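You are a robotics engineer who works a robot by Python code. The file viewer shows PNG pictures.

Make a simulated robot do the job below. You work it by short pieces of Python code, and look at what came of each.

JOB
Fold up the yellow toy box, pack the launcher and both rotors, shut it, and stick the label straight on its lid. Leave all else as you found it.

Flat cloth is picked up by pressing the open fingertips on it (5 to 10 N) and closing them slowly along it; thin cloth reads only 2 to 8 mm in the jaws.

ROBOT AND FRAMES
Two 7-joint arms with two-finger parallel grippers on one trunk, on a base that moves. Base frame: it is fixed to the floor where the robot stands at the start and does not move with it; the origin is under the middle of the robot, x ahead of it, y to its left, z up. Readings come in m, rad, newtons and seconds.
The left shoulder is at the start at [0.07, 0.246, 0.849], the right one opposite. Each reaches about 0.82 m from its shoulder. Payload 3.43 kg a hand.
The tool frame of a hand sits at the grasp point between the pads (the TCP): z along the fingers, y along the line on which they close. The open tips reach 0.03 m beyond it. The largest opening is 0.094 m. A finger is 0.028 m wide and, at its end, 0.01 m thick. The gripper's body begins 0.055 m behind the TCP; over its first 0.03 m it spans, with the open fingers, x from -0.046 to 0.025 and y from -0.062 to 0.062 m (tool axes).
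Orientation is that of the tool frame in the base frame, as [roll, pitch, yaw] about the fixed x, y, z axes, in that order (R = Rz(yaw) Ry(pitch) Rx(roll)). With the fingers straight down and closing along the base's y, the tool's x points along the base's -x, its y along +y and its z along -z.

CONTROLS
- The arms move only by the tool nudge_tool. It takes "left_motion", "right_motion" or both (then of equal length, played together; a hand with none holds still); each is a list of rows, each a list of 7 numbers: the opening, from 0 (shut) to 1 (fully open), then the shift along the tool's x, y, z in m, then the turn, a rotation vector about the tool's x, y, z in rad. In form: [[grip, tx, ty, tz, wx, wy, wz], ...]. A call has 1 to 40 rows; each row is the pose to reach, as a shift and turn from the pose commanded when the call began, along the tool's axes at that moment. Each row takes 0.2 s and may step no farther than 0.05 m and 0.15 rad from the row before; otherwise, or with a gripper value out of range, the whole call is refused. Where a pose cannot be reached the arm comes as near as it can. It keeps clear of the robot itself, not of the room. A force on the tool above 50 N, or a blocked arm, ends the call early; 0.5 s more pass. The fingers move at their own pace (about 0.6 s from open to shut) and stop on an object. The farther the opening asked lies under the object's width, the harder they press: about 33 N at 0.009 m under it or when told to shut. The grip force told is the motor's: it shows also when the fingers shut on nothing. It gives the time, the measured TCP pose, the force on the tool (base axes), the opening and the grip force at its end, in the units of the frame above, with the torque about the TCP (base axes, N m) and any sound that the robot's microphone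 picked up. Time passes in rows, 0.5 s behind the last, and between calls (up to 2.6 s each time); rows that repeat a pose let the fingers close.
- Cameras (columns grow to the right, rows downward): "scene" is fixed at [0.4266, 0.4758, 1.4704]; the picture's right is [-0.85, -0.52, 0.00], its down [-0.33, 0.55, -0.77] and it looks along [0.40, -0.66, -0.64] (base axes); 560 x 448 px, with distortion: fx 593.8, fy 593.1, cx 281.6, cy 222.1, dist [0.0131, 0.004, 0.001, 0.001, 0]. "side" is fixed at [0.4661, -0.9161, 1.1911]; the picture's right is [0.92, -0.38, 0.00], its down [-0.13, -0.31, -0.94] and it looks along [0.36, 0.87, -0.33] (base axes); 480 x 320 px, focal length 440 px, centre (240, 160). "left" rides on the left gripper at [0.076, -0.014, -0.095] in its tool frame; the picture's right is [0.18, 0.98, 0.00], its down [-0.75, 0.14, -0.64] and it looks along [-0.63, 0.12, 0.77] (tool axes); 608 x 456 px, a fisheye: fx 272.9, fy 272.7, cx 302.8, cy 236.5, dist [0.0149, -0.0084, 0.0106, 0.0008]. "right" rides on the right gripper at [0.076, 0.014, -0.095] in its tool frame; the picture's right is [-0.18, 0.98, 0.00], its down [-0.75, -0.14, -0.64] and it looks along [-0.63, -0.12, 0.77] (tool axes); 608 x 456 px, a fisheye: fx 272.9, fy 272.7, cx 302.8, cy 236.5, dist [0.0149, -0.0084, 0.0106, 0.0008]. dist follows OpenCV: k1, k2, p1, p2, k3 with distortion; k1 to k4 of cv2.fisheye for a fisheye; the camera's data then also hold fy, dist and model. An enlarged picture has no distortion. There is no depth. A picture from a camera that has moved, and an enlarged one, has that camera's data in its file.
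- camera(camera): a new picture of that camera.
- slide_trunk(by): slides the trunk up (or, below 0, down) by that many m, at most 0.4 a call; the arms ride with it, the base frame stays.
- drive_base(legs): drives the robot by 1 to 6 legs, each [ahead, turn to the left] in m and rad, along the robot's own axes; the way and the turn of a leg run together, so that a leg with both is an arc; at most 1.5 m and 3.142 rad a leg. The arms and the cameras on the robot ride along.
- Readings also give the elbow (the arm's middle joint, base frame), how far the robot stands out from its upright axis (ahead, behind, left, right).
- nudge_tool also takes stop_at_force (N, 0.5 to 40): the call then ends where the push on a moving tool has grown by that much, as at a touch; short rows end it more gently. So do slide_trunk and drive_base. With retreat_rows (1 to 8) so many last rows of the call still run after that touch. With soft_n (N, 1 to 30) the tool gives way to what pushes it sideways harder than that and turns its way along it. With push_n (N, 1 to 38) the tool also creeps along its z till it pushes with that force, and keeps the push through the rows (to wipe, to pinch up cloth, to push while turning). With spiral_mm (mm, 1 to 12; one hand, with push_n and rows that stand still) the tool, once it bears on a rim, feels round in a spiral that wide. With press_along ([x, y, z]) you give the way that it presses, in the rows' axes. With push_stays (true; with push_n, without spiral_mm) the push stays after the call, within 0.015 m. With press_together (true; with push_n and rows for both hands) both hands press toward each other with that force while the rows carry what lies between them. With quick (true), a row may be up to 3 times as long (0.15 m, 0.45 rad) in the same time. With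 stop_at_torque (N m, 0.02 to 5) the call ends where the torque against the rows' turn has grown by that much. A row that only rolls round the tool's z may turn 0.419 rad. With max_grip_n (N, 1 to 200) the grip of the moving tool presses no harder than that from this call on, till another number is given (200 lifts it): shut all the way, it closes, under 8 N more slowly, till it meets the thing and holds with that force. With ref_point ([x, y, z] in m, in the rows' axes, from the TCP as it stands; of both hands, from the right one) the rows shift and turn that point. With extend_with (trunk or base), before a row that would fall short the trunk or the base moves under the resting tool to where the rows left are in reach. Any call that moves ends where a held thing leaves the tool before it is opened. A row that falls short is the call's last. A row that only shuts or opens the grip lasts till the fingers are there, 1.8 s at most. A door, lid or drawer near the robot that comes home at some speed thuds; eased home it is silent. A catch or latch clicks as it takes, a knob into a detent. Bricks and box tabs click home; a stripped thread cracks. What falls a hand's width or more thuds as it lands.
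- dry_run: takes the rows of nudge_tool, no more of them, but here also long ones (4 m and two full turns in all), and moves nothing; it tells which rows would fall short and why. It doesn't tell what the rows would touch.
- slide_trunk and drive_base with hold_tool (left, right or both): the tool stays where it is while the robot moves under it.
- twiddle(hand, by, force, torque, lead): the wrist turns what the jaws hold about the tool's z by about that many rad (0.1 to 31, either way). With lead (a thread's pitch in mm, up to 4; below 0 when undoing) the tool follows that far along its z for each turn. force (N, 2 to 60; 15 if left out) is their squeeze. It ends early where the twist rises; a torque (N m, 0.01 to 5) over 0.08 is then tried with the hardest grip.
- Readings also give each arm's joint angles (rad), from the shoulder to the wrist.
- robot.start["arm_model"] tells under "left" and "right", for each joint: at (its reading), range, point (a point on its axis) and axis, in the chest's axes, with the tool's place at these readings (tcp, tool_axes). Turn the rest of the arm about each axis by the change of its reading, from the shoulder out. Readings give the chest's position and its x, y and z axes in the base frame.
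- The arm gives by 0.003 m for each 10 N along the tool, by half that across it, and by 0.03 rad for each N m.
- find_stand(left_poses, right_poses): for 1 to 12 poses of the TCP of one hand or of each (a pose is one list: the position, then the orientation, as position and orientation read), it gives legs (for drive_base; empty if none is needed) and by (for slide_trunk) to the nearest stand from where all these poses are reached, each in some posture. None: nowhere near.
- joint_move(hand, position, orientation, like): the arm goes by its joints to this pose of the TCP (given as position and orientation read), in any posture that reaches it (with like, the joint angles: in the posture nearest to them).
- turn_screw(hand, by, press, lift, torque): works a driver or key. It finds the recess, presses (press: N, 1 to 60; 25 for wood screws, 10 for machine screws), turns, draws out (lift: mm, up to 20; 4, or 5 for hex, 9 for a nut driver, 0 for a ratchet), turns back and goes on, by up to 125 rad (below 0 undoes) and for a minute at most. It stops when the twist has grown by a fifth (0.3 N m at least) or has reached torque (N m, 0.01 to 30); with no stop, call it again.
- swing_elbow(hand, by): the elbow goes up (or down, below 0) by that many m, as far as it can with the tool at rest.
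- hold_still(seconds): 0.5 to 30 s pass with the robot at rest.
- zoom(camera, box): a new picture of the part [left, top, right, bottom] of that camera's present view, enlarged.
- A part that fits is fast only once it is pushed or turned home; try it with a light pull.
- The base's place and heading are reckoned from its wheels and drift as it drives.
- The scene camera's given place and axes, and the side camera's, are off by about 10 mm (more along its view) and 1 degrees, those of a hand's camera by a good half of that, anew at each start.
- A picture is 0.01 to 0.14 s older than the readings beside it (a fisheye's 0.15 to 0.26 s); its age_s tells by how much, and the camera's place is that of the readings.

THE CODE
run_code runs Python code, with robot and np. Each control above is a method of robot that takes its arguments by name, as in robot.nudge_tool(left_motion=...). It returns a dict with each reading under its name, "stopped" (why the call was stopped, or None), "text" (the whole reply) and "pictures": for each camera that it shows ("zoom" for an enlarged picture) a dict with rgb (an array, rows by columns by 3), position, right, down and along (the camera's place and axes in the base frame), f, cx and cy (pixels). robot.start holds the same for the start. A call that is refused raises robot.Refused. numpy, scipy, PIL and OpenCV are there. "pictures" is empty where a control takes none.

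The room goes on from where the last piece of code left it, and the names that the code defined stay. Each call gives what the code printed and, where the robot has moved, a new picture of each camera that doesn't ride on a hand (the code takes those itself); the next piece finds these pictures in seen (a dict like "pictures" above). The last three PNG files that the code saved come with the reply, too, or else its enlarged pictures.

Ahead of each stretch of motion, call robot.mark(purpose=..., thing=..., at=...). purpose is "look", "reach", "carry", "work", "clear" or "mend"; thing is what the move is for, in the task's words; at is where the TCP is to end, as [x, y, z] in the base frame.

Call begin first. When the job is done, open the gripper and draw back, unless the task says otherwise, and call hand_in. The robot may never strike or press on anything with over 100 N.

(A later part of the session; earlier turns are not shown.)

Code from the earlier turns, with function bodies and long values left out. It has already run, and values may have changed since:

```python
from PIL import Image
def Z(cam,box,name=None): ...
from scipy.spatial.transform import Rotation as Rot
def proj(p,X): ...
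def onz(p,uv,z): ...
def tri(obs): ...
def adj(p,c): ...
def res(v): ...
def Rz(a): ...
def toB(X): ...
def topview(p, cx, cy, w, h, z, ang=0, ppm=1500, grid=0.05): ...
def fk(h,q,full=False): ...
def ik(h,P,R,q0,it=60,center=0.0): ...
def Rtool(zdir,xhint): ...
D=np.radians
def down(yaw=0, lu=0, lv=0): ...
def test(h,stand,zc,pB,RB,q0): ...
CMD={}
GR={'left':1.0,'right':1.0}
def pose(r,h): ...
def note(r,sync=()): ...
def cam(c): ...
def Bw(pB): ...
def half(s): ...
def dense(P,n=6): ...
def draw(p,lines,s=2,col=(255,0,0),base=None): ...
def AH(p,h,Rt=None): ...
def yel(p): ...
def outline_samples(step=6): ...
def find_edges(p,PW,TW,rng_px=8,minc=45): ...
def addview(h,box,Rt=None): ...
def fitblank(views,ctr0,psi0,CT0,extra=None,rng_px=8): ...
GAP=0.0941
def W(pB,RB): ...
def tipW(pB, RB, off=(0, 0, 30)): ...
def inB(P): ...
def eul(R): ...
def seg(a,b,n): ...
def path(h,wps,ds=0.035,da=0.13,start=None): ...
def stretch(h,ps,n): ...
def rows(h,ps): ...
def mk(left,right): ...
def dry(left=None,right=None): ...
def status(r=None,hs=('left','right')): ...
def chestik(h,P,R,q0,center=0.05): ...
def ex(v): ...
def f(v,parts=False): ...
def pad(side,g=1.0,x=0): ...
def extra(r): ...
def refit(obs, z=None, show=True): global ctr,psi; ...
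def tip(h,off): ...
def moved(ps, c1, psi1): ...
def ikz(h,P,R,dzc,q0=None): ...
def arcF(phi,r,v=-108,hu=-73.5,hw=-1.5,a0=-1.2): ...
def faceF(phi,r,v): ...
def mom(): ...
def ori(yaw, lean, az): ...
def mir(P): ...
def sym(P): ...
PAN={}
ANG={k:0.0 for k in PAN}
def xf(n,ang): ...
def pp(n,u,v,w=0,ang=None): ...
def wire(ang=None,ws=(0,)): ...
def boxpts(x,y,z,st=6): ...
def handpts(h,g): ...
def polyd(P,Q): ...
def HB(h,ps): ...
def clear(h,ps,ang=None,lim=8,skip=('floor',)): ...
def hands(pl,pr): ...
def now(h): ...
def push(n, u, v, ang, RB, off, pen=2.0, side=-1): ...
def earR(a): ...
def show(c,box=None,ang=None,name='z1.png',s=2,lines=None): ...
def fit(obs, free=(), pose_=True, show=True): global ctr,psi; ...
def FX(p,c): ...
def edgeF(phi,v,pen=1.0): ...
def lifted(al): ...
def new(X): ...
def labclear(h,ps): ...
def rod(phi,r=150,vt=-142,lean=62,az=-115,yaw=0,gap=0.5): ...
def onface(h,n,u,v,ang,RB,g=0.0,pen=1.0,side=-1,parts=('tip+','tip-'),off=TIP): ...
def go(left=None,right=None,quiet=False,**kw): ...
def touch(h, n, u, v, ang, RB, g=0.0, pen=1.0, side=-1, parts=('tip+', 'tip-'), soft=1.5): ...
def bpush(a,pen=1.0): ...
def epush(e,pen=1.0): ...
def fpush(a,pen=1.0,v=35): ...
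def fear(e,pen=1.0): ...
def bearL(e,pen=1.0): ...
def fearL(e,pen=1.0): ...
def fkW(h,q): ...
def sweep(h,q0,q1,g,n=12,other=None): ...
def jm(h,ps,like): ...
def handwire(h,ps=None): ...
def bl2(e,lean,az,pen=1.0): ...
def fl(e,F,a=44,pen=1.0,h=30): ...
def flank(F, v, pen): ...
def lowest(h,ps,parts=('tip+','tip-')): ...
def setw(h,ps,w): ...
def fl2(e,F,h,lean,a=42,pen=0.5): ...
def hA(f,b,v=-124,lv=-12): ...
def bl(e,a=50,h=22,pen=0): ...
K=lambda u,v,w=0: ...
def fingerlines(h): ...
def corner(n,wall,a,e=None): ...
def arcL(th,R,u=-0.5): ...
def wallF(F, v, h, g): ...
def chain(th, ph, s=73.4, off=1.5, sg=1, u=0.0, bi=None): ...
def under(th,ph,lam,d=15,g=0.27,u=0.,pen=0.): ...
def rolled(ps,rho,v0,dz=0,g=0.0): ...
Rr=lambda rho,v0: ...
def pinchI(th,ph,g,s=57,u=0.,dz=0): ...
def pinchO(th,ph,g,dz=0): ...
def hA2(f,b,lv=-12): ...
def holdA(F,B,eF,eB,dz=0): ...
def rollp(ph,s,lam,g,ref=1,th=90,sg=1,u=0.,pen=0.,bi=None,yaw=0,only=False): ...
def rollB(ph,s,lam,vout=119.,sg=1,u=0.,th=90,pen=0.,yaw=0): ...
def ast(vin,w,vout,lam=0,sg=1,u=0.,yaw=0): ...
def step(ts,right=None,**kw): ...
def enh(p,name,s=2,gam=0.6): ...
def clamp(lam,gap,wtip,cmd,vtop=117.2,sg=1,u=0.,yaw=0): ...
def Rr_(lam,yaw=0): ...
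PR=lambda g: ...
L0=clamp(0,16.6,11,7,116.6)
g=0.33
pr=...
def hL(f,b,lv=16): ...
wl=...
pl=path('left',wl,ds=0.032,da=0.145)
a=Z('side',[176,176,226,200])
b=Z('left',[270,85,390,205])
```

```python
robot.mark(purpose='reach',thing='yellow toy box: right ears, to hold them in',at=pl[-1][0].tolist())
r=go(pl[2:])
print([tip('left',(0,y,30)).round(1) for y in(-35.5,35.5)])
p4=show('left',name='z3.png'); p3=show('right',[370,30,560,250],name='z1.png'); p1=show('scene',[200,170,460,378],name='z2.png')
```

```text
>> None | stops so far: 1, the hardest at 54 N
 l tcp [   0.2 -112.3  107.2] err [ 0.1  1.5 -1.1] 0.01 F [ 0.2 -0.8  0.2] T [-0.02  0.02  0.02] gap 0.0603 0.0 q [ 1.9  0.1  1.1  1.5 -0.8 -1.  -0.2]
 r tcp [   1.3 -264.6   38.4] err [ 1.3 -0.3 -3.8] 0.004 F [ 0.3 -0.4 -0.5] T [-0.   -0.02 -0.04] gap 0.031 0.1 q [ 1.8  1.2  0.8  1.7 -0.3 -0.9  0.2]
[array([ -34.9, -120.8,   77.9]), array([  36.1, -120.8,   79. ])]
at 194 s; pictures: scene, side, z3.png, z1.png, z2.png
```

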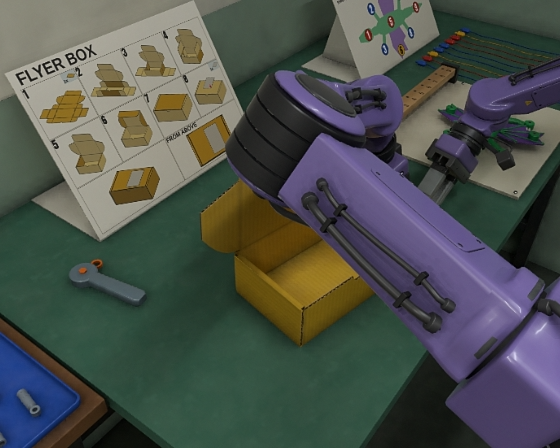

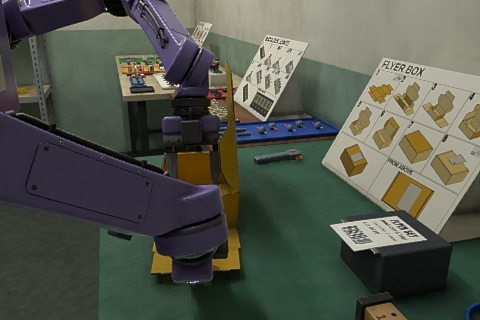

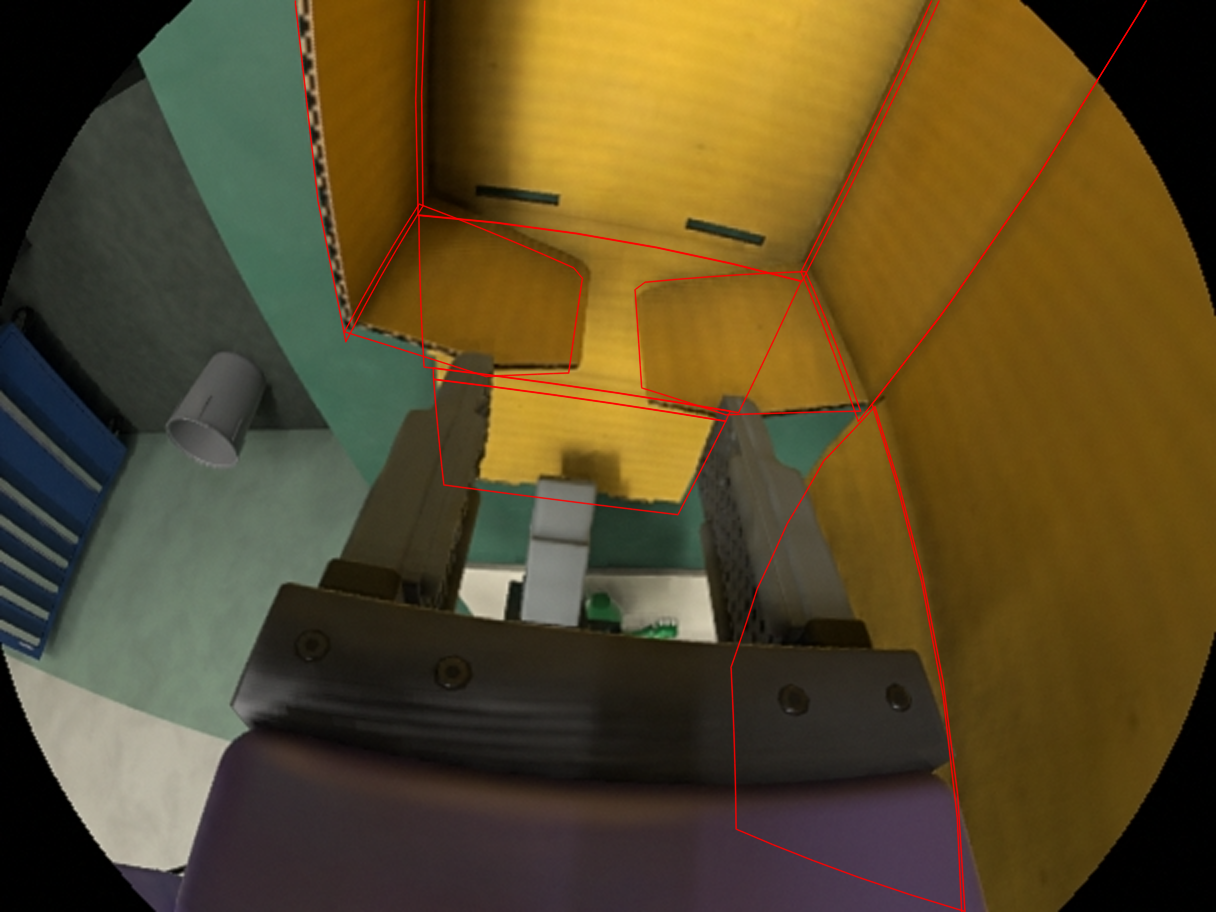

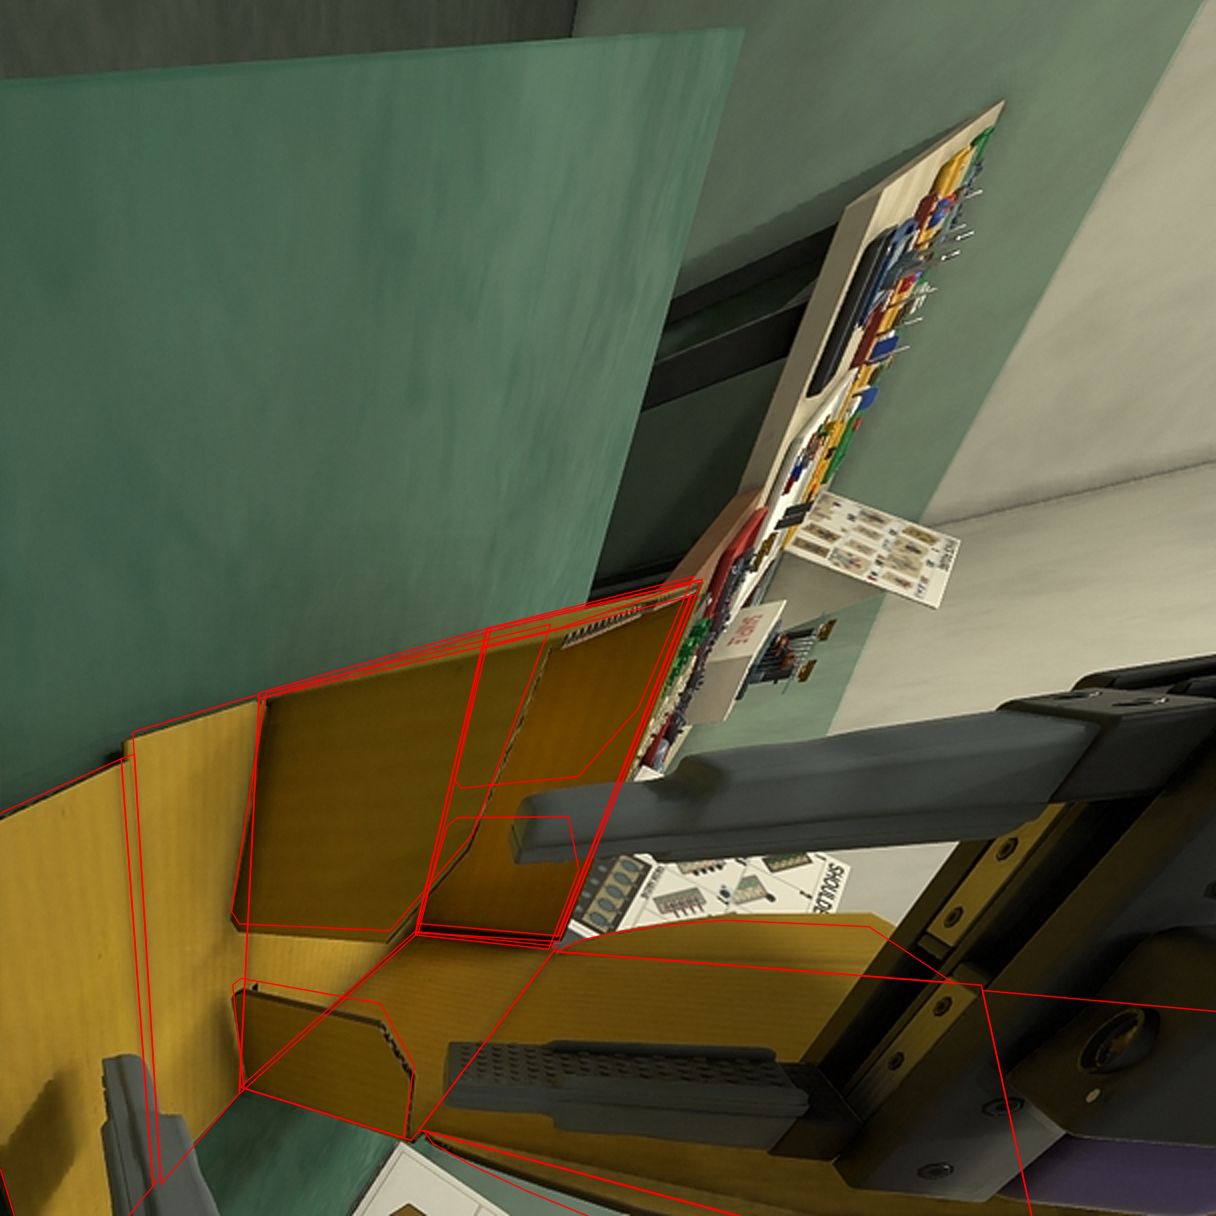

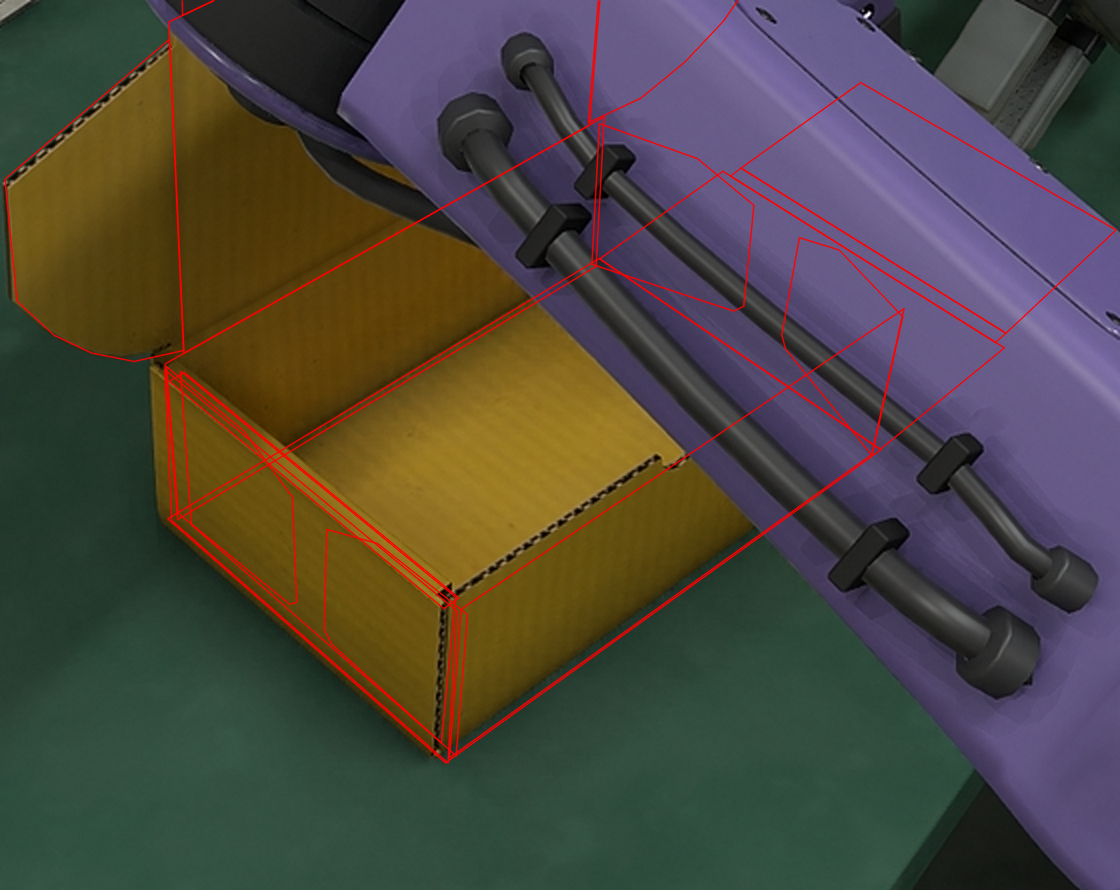

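```python
ctr=Bw((2,0,0)); ANG.update(F=89,B=87.5,wR=15)
def holdL(F,B,e,dz,lv): return hL(corner('eFR','F',F,e)+[0,0,dz],corner('eBR','B',B,e)+[0,0,dz],lv)
t=[holdL(89,87.5,72,4,16),holdL(89,87.5,72,-1,16),holdL(89,87.5,72,-5,16),holdL(89,87.5,72,-7.5,16)]
t=[(a[0],a[1],GR['left']) for a in t]
t2=[holdL(89,87.5+k,72+23*k,-7.5,16+5*k) for k in(0.2,0.4,0.6,0.8,1.0)]
print([round(a[2],3) for a in t2],GR['left'])
gl=[GR['left'],GR['left'],t2[-1][2],t2[-1][2],t2[-1][2]]
pl=t+[(a[0],a[1],g_) for a,g_ in zip(t2,gl)]
def underR(th,ph,lam,d=16,g=0.27,u=0.,pen=0.):
    E=chain(th,ph,u=u,sg=-1); upv=np.array([0,-np.sin(D(lam)),np.cos(D(lam))]); n=np.array([0,np.cos(D(lam)),np.sin(D(lam))])
    return (*tipW(E-d*upv+pen*n,down(0,0,-lam),pad(-1,g)),g)
for th,ph,lam in((40,9,36),(50,11,28),(55,12,23),(60,13,17)): print(th,hands(pl[-1],underR(th,ph,lam)))
dry(pl)
robot.mark(purpose='work',thing='yellow toy box: right ears in',at=pl[-1][0].tolist())
r=go(pl)
ANG.update(eFR=95,eBR=95,B=88.5)
p4=show('left',name='z3.png'); p3=show('right',name='z1.png')
```

```text
[0.63, 0.614, 0.603, 0.598, 0.599] 0.6483213804921033
40 76.9
50 58.2
55 42.9
60 27.2
DRY 9 every row is in reach
 >> None | stops so far: 1, the hardest at 54 N
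 l tcp [ -0.5 -95.4  98.1] err [-0.7 -1.1  9.1] 0.024 F [-0.7 -1.9 22.7] T [-0.24  0.18 -0.05] gap 0.0556 0.0 q [ 1.8  0.2  1.1  1.5 -0.8 -0.9 -0.3]
 r tcp [  -0.7 -264.2   40.9] err [ 1.3 -0.  -1.3] 0.007 F [ 1.3 -1.1  0. ] T [ 0.01 -0.03  0.01] gap 0.031 0.3 q [ 1.8  1.2  0.8  1.7 -0.3 -0.9  0.2]
at 196 s; pictures: scene, side, z3.png, z1.png
```

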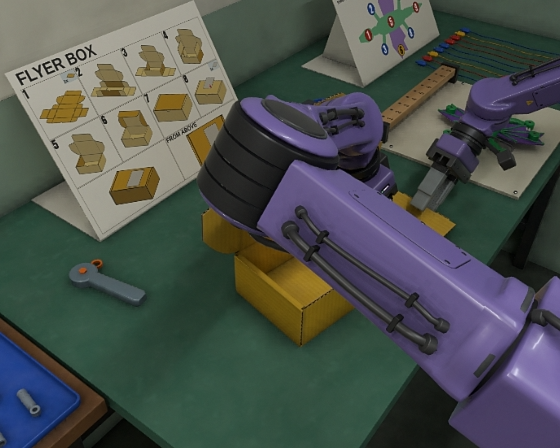

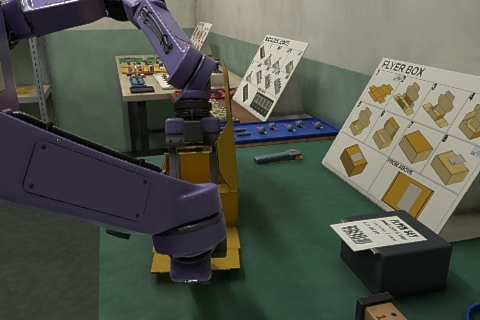

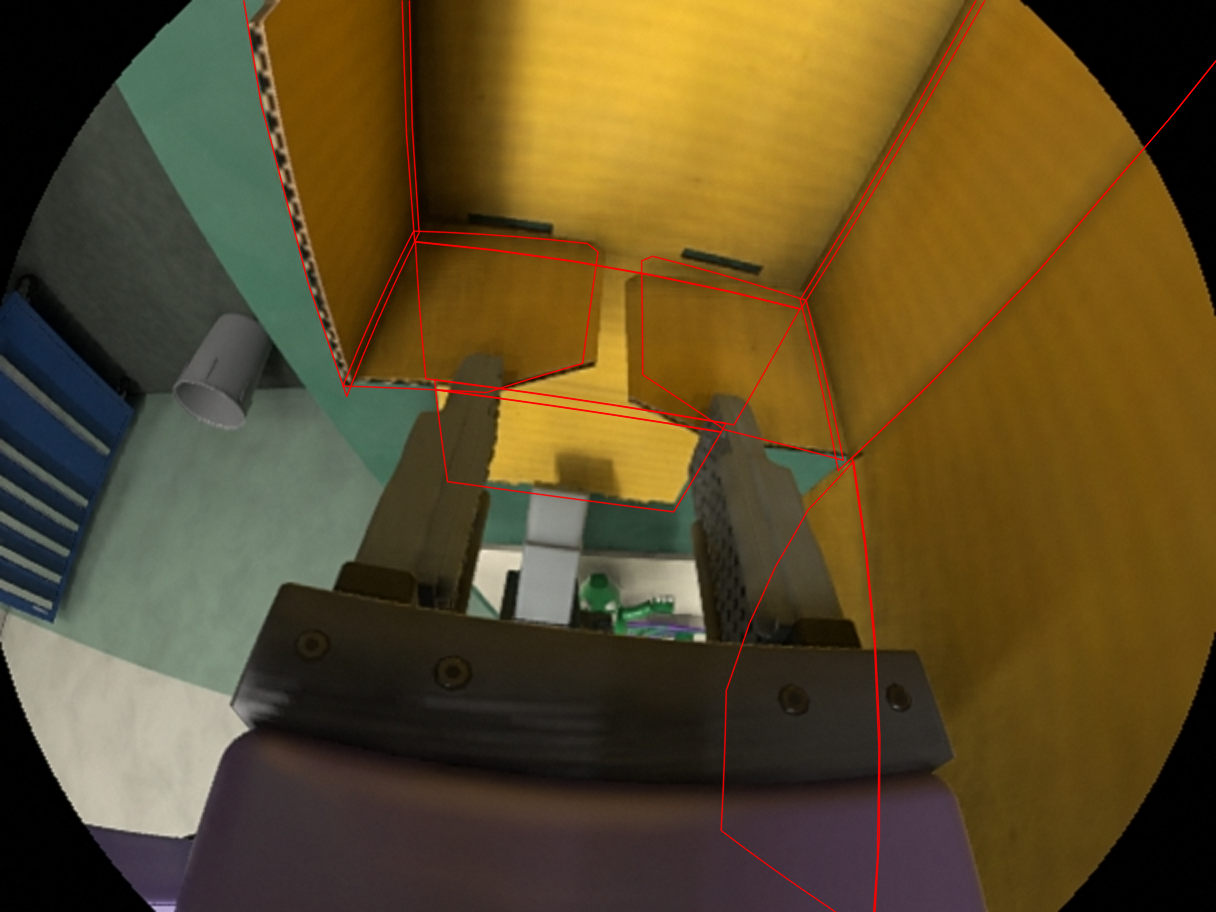

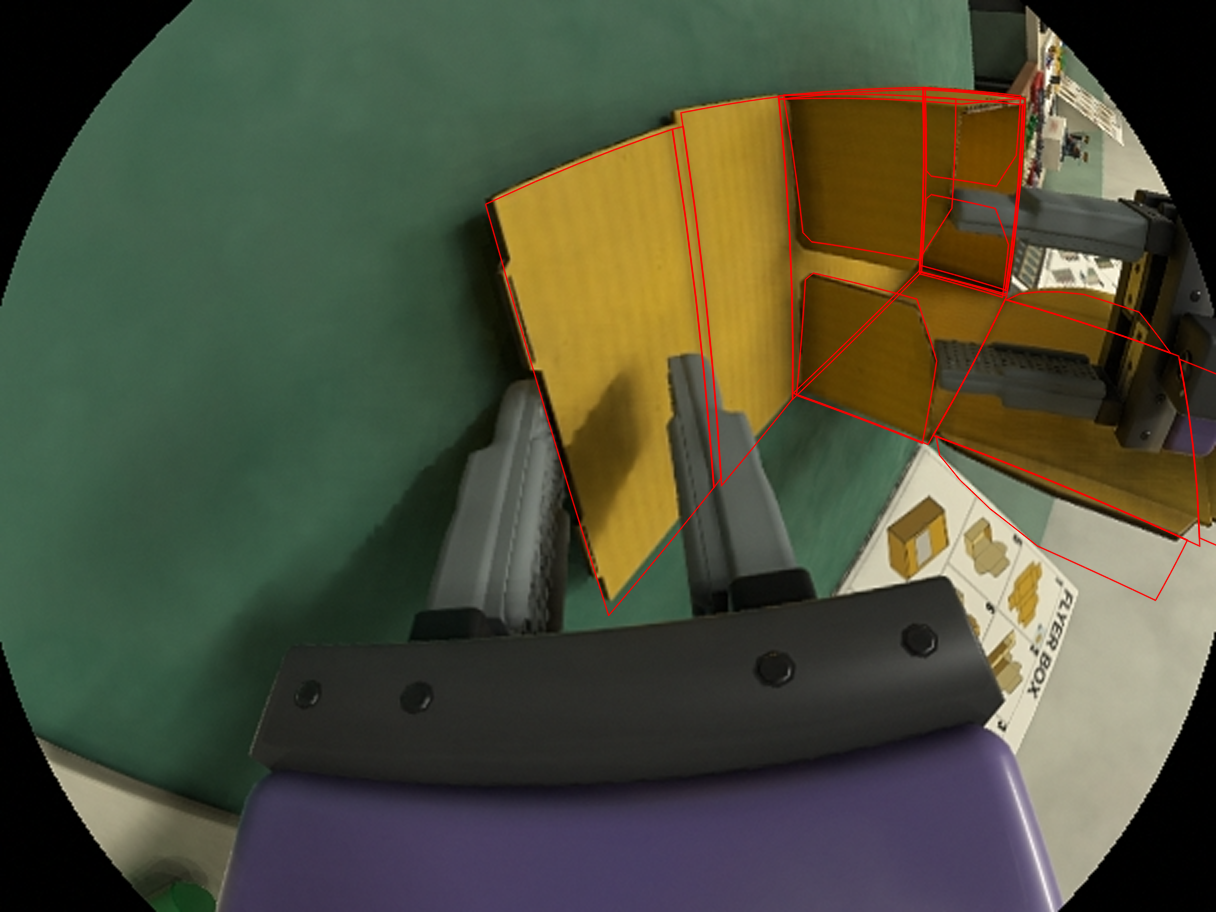

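```python
g=0.33
ths=[11,15,20,26,32,38,44,49,53,55]
lams=np.interp(ths,[8,25,44,55],[45,42,33,22]); phs=np.interp(ths,[8,30,55],[3,8,13])
pr=[underR(a,p,l,g=g) for a,p,l in zip(ths,phs,lams)]
def pinchR(th,ph,g,dz=0): return (*tipW(chain(th,ph,s=57.4,sg=-1)+[0,0,dz],down(0,0,-(90-th-ph)),pad(-1,g)),g)
seq=[0.24,0.14,0.035,0.035,0.035]; gg=[0.33,0.24,0.14,0.0,0.0]
pr+=[pinchR(55,13,a)[:2]+(b,) for a,b in zip(seq,gg)]
Lh=holdL(89,88.5,100,-7.5,22)[:2]+(GR['left'],)
pl=[seg((*CMD['left'],GR['left']),Lh,2)[0],Lh]+[Lh]*(len(pr)-2)
print([hands(a,b) for a,b in zip(pl,pr)][6:])
dry(pl,pr)
robot.mark(purpose='work',thing='yellow toy box: raise the right side wall',at=pr[-1][0].tolist())
r=go(pl,pr)
ANG.update(oR=55,bR=13,eFR=98,eBR=92)
p4=show('left',name='z3.png'); p3=show('right',name='z1.png')
```

```text
[70.7, 59.3, 47.0, 40.9, 45.2, 54.1, 63.7, 64.6, 64.6]
DRY 15 every row is in reach
 >> None | stops so far: 1, the hardest at 54 N
 l tcp [ -0.7 -90.6  96.5] err [-0.9 -0.4  7.7] 0.024 F [ 2.  -0.1 20.5] T [-0.23  0.22  0.03] gap 0.0561 0.0 q [ 1.8  0.2  1.1  1.5 -0.8 -0.9 -0.3]
 r tcp [  -0.7 -190.6  144.5] err [-0.7 -1.1 -1.7] 0.006 F [-2.  -1.3  1. ] T [-0.01  0.45  0.21] gap 0.0018 32.4 q [ 2.3  0.8  0.7  1.9 -0.7 -1.   1. ]
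at 200 s; pictures: scene, side, z3.png, z1.png
```

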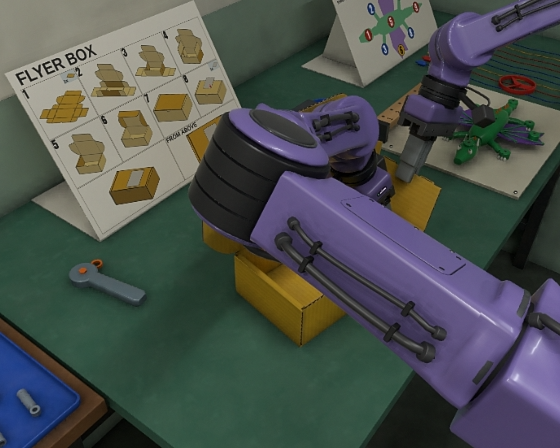

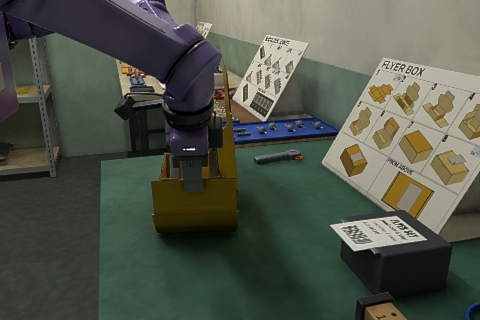

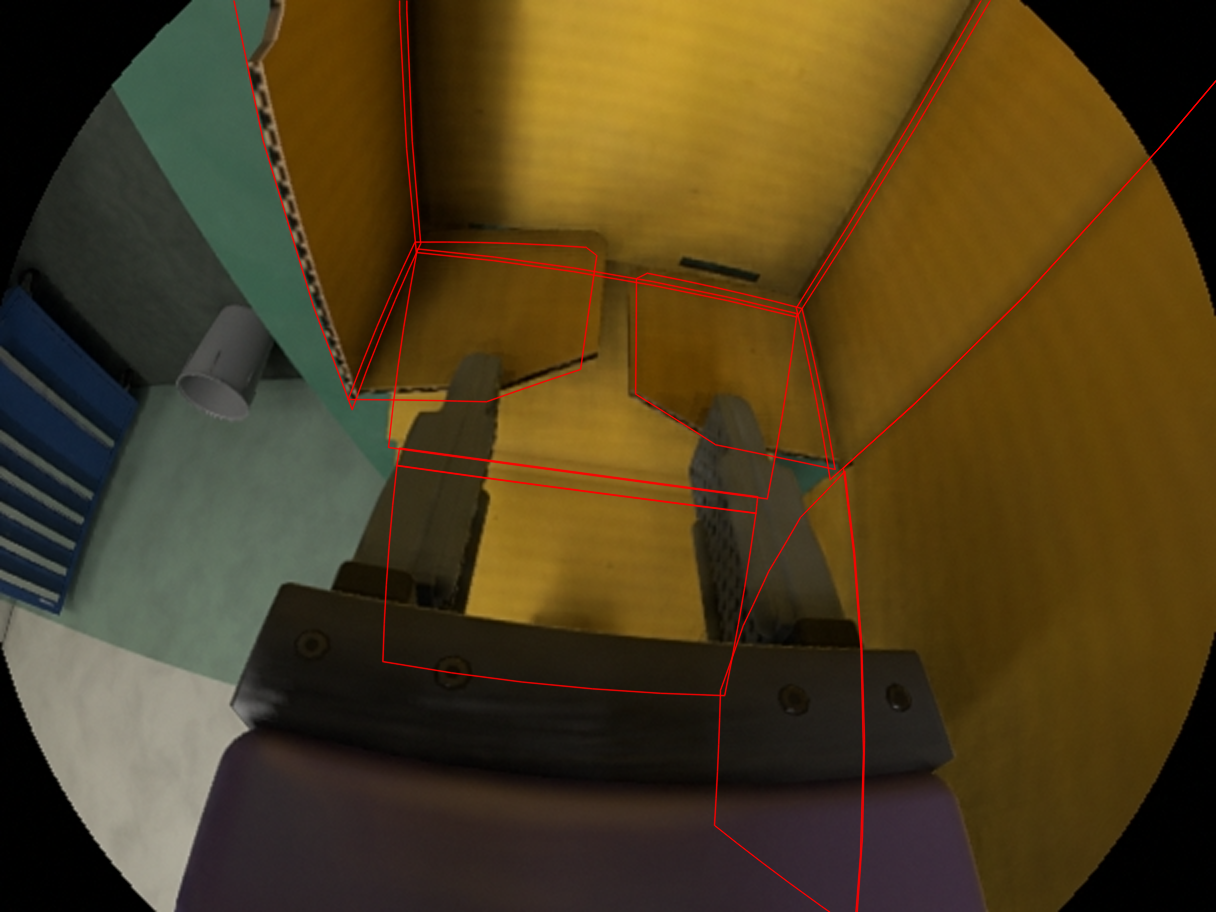

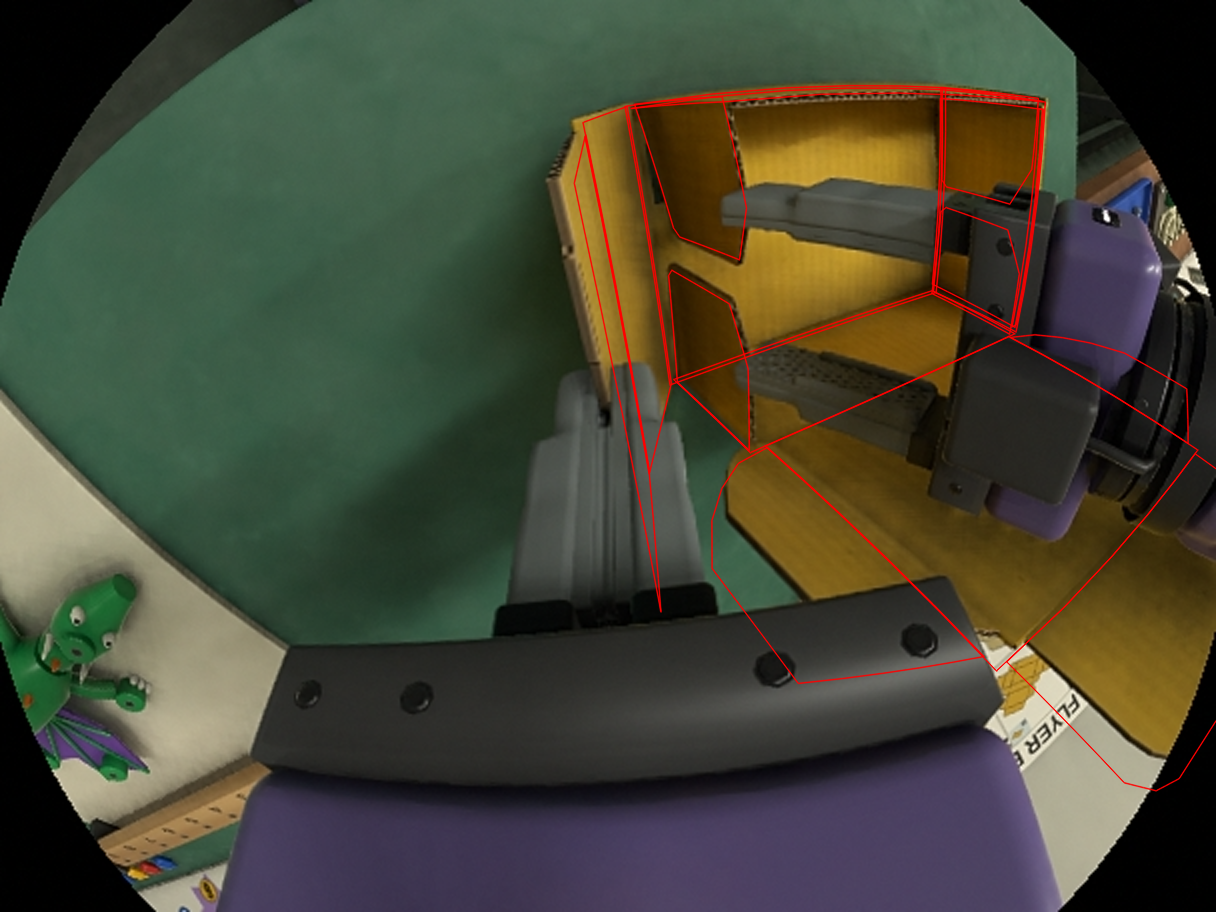

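```python
fit([(p3,'wR',K(208.4,-165.7),(728,516)),(p3,'tuck',K(286.4,-95),(1020,648)),(p3,'tuck',K(350,-90),(1162,755))],['wR','lid'],pose_=False)
Image.fromarray(draw(p3,wire())).save('z1.png')
p1=show('scene',[340,90,460,240],name='z2.png')
print([pp('wR',u,v).round(0) for u,v in PAN['wR'][3]])
RW=lambda lu,lv:down(-90,lu,lv)
g=GR['left']; PB=(0,g*GAP*500+9,30)   # back edge of the rear fingertip
print(tip('left',PB))
wl=[(*tipW((36,-101,80),RW(0,22),PB),g),(*tipW((30,-106,110),RW(-9,20),PB),g),(*tipW((36,-124,138),RW(-20,18),PB),g),(*tipW((60,-128,140),RW(-22,18),PB),g,0.012),(*tipW((86,-129,140),RW(-24,18),PB),g,0.009),(*tipW((86,-129,140),RW(-24,18),PB),g),(*tipW((50,-110,135),RW(-20,17),PB),g),(*tipW((0,0,112),RW(-8,12)),g),(*tipW((0,95,96),RW(0,8)),g),(*tipW((0,108,86),RW(0,8)),g,0.01)]
pl=path('left',wl,ds=0.03)
for a in pl: print(inB(a[0]).round(0),clear('left',a,lim=6),hands(a,now('right')),ikz('left',a[0],a[1],0)[0][3:])
dry(pl)
```

```text
shift [0. 0. 0.] turn 0.0 {'wR': 29.3, 'lid': 6.3} res(mm) [-3.1 -1.4 -1.5 -2.7  5.8 10.2]
[array([  74., -100.,   74.]), array([  63., -118.,   81.]), array([  53., -133.,   94.]), array([  45., -146.,  109.]), array([  37., -157.,  131.]), array([  33., -157.,  180.]), array([  63., -100.,  204.])]
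[  36.8023 -102.3969   69.4172]
[ -1. -90. 108.] {'wrist:tuck': 2.6} 58.4 [ 1.53 -0.8  -0.98 -0.28]
[ -6. -94. 120.] {} 48.9 [ 1.61 -0.9  -0.91 -0.17]
[-11. -98. 132.] {} 41.0 [ 1.67 -0.99 -0.86 -0.05]
[ -10. -109.  143.] {} 29.1 [ 1.7  -1.11 -0.81  0.1 ]
[  -9. -119.  153.] {} 20.9 [ 1.73 -1.22 -0.8   0.25]
[   3. -121.  153.] {'tip+:wR': 0.0, 'fin+:wR': 0.4} 16.4 [ 1.69 -1.23 -0.8   0.24]
[  14. -124.  153.] {'tip+:wR': 0.0, 'fin+:wR': 0.0} 11.6 [ 1.65 -1.24 -0.8   0.23]
[  23. -124.  153.] {'fin+:lid': 4.1, 'tip+:wR': 0.0, 'fin+:wR': 0.0} 10.4 [ 1.62 -1.24 -0.8   0.22]
[  31. -125.  152.] {'fin+:lid': 0.0, 'body:lid': 2.9, 'body:tuck': 0.6, 'tip+:wR': 0.0, 'fin+:wR': 0.0} 9.3 [ 1.59 -1.25 -0.8   0.21]
[  40. -125.  152.] {'fin+:lid': 0.0, 'body:lid': 0.4, 'fin+:tuck': 4.4, 'body:tuck': 0.0, 'tip+:wR': 3.6, 'fin+:wR': 0.0} 8.2 [ 1.56 -1.25 -0.8   0.2 ]
[  40. -125.  152.] {'fin+:lid': 0.0, 'body:lid': 0.4, 'fin+:tuck': 4.4, 'body:tuck': 0.0, 'tip+:wR': 3.6, 'fin+:wR': 0.0} 8.2 [ 1.56 -1.25 -0.8   0.2 ]
[  22. -115.  151.] {'tip+:lid': 3.9, 'fin+:lid': 1.6, 'tip+:wR': 0.0, 'fin+:wR': 0.0} 17.4 [ 1.63 -1.23 -0.8   0.2 ]
[   5. -105.  150.] {'tip+:wR': 3.6} 28.2 [ 1.7  -1.2  -0.81  0.19]
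[  3. -78. 148.] {} 54.1 [ 1.74 -1.13 -0.84  0.1 ]
[  0. -50. 145.] {} 80.5 [ 1.77 -1.06 -0.89  0.01]
[ -2. -22. 143.] {} 107.1 [ 1.78 -1.   -0.95 -0.07]
[ -4.   6. 141.] {} 133.7 [ 1.8  -0.93 -1.02 -0.15]
[ -3.  29. 137.] {} 155.7 [ 1.8  -0.9  -1.07 -0.2 ]
[ -2.  53. 133.] {} 177.9 [ 1.79 -0.86 -1.12 -0.25]
[ -1.  76. 130.] {} 200.1 [ 1.78 -0.83 -1.18 -0.3 ]
[  0.  99. 126.] {'body:tuck': 3.8} 222.3 [ 1.76 -0.8  -1.23 -0.34]
[ -0. 106. 121.] {'body:tuck': 4.2} 229.2 [ 1.77 -0.81 -1.22 -0.36]
[ -0. 112. 116.] {} 236.2 [ 1.77 -0.82 -1.22 -0.37]
DRY 23 every row is in reach
at 200 s; pictures: scene, side, z1.png, z2.png
```

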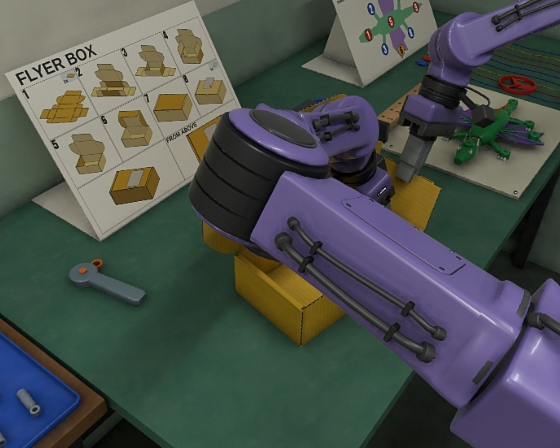

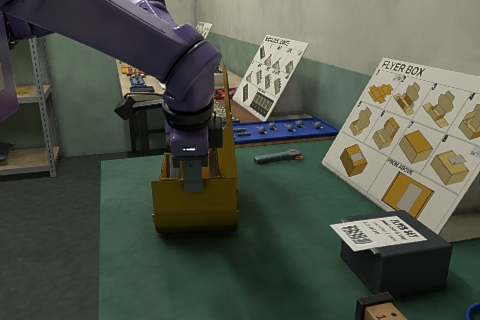

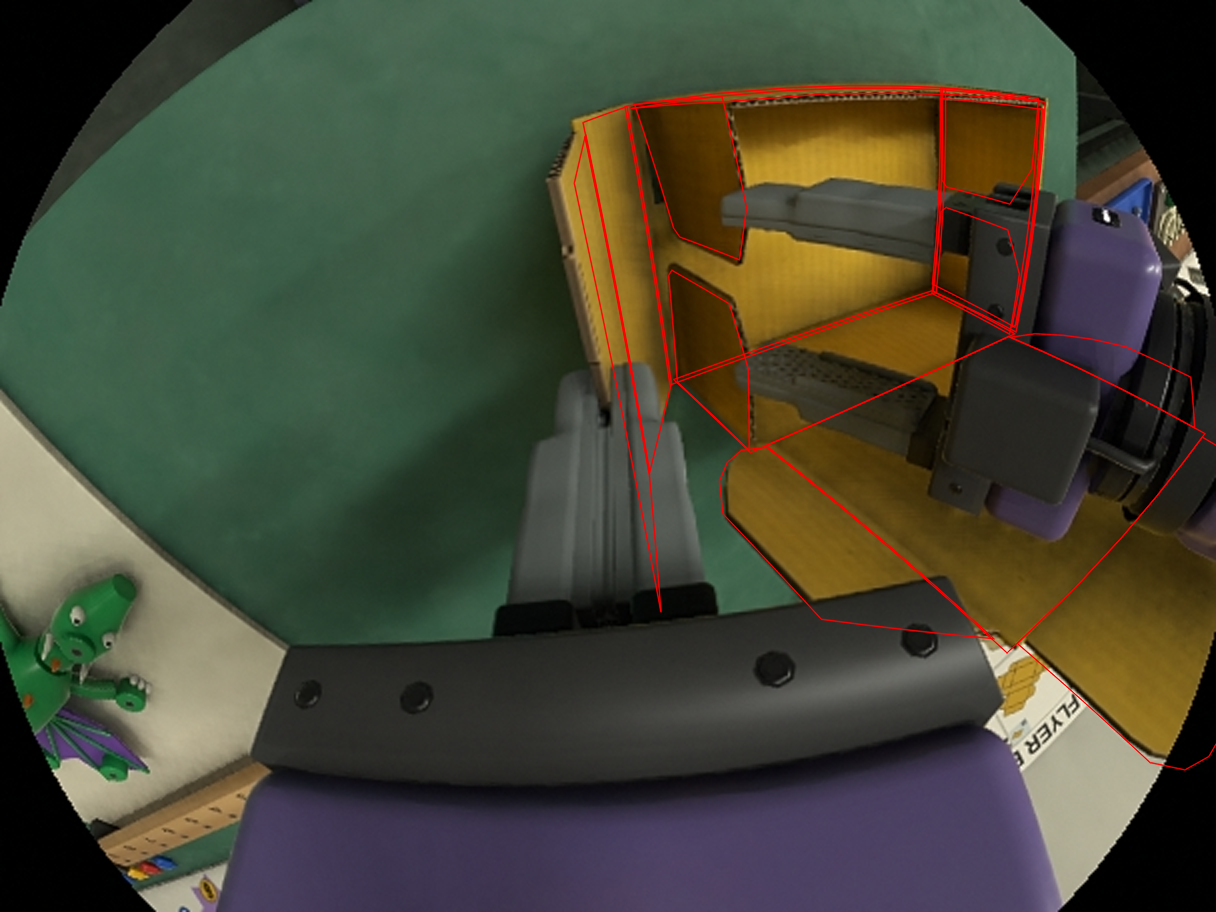

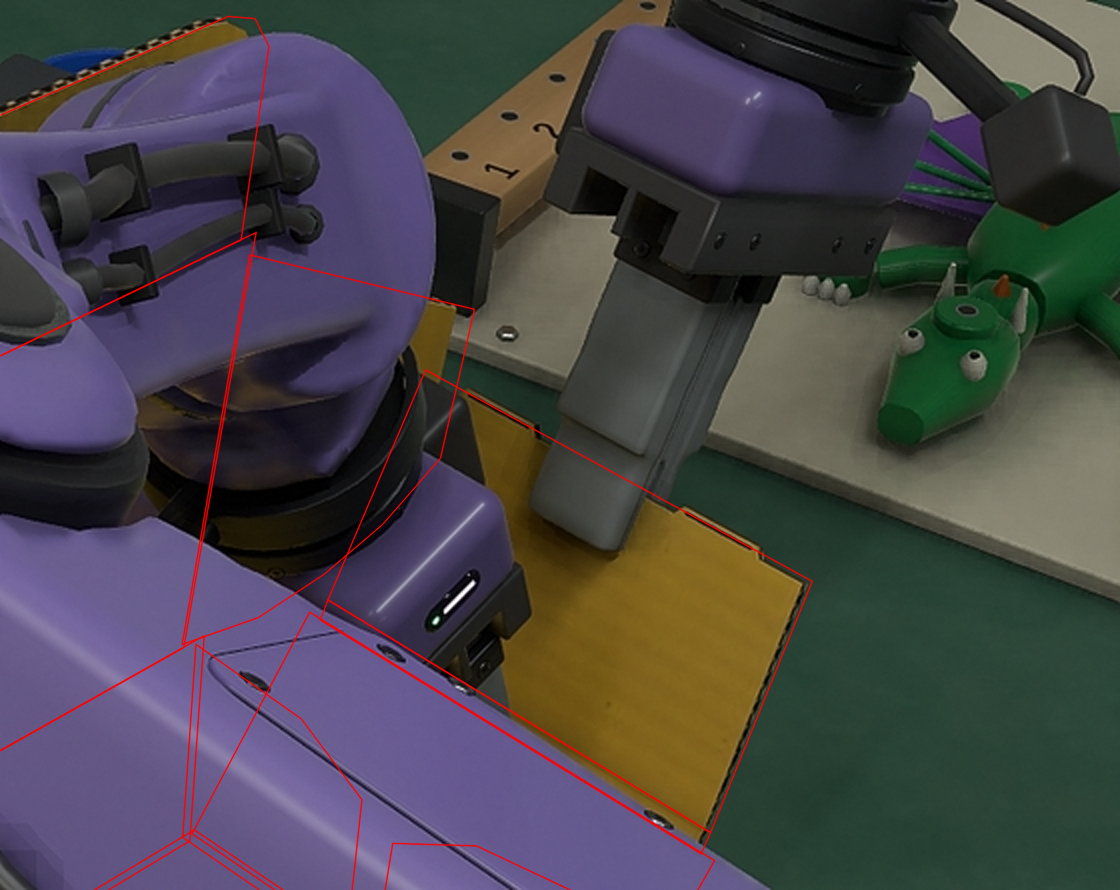

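```python
wl=[(*tipW((36,-101,80),RW(0,22),PB),g),(*tipW((30,-106,110),RW(-9,23),PB),g),(*tipW((36,-122,136),RW(-21,25),PB),g),(*tipW((60,-127,138),RW(-25,25),PB),g,0.013),(*tipW((88,-128,138),RW(-28,25),PB),g,0.01),(*tipW((88,-128,138),RW(-28,25),PB),g),(*tipW((55,-112,135),RW(-22,22),PB),g,0.02),(*tipW((25,-90,128),RW(-16,19),PB),g)]
pl=path('left',wl,ds=0.03)
print([hands(a,now('right')) for a in pl]); dry(pl)
robot.mark(purpose='work',thing="yellow toy box: push the lid's right wing out of the inner wall's way",at=pl[-5][0].tolist())
r=go(pl)
ANG.update(wR=0,lid=0,eFR=85,eBR=85)
p4=show('left',name='z3.png'); p3=show('right',name='z1.png'); p2=show('side',[130,40,310,250],name='z2.png')
```

```text
[58.4, 51.4, 46.4, 38.1, 26.7, 20.7, 17.0, 16.7, 16.4, 15.7, 15.7, 23.3, 31.9, 43.8, 54.8]
DRY 15 every row is in reach
 >> None | stops so far: 1, the hardest at 54 N
 l tcp [-19.2 -83.8 144.5] err [-0.2  0.2 -1.1] 0.011 F [-0.1  0.8 -0.6] T [-0.02 -0.02  0.01] gap 0.0566 0.2 q [ 2.2  0.1  0.9  1.8 -1.1 -0.7  0.1]
 r tcp [   3.4 -190.2  143.1] err [ 3.4 -0.7 -3.1] 0.007 F [ 0.4 -0.4 -0.5] T [ 0.09 -0.    0.  ] gap 0.0018 32.7 q [ 2.3  0.8  0.7  1.9 -0.7 -1.   1. ]
at 204 s; pictures: scene, side, z3.png, z1.png, z2.png
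```

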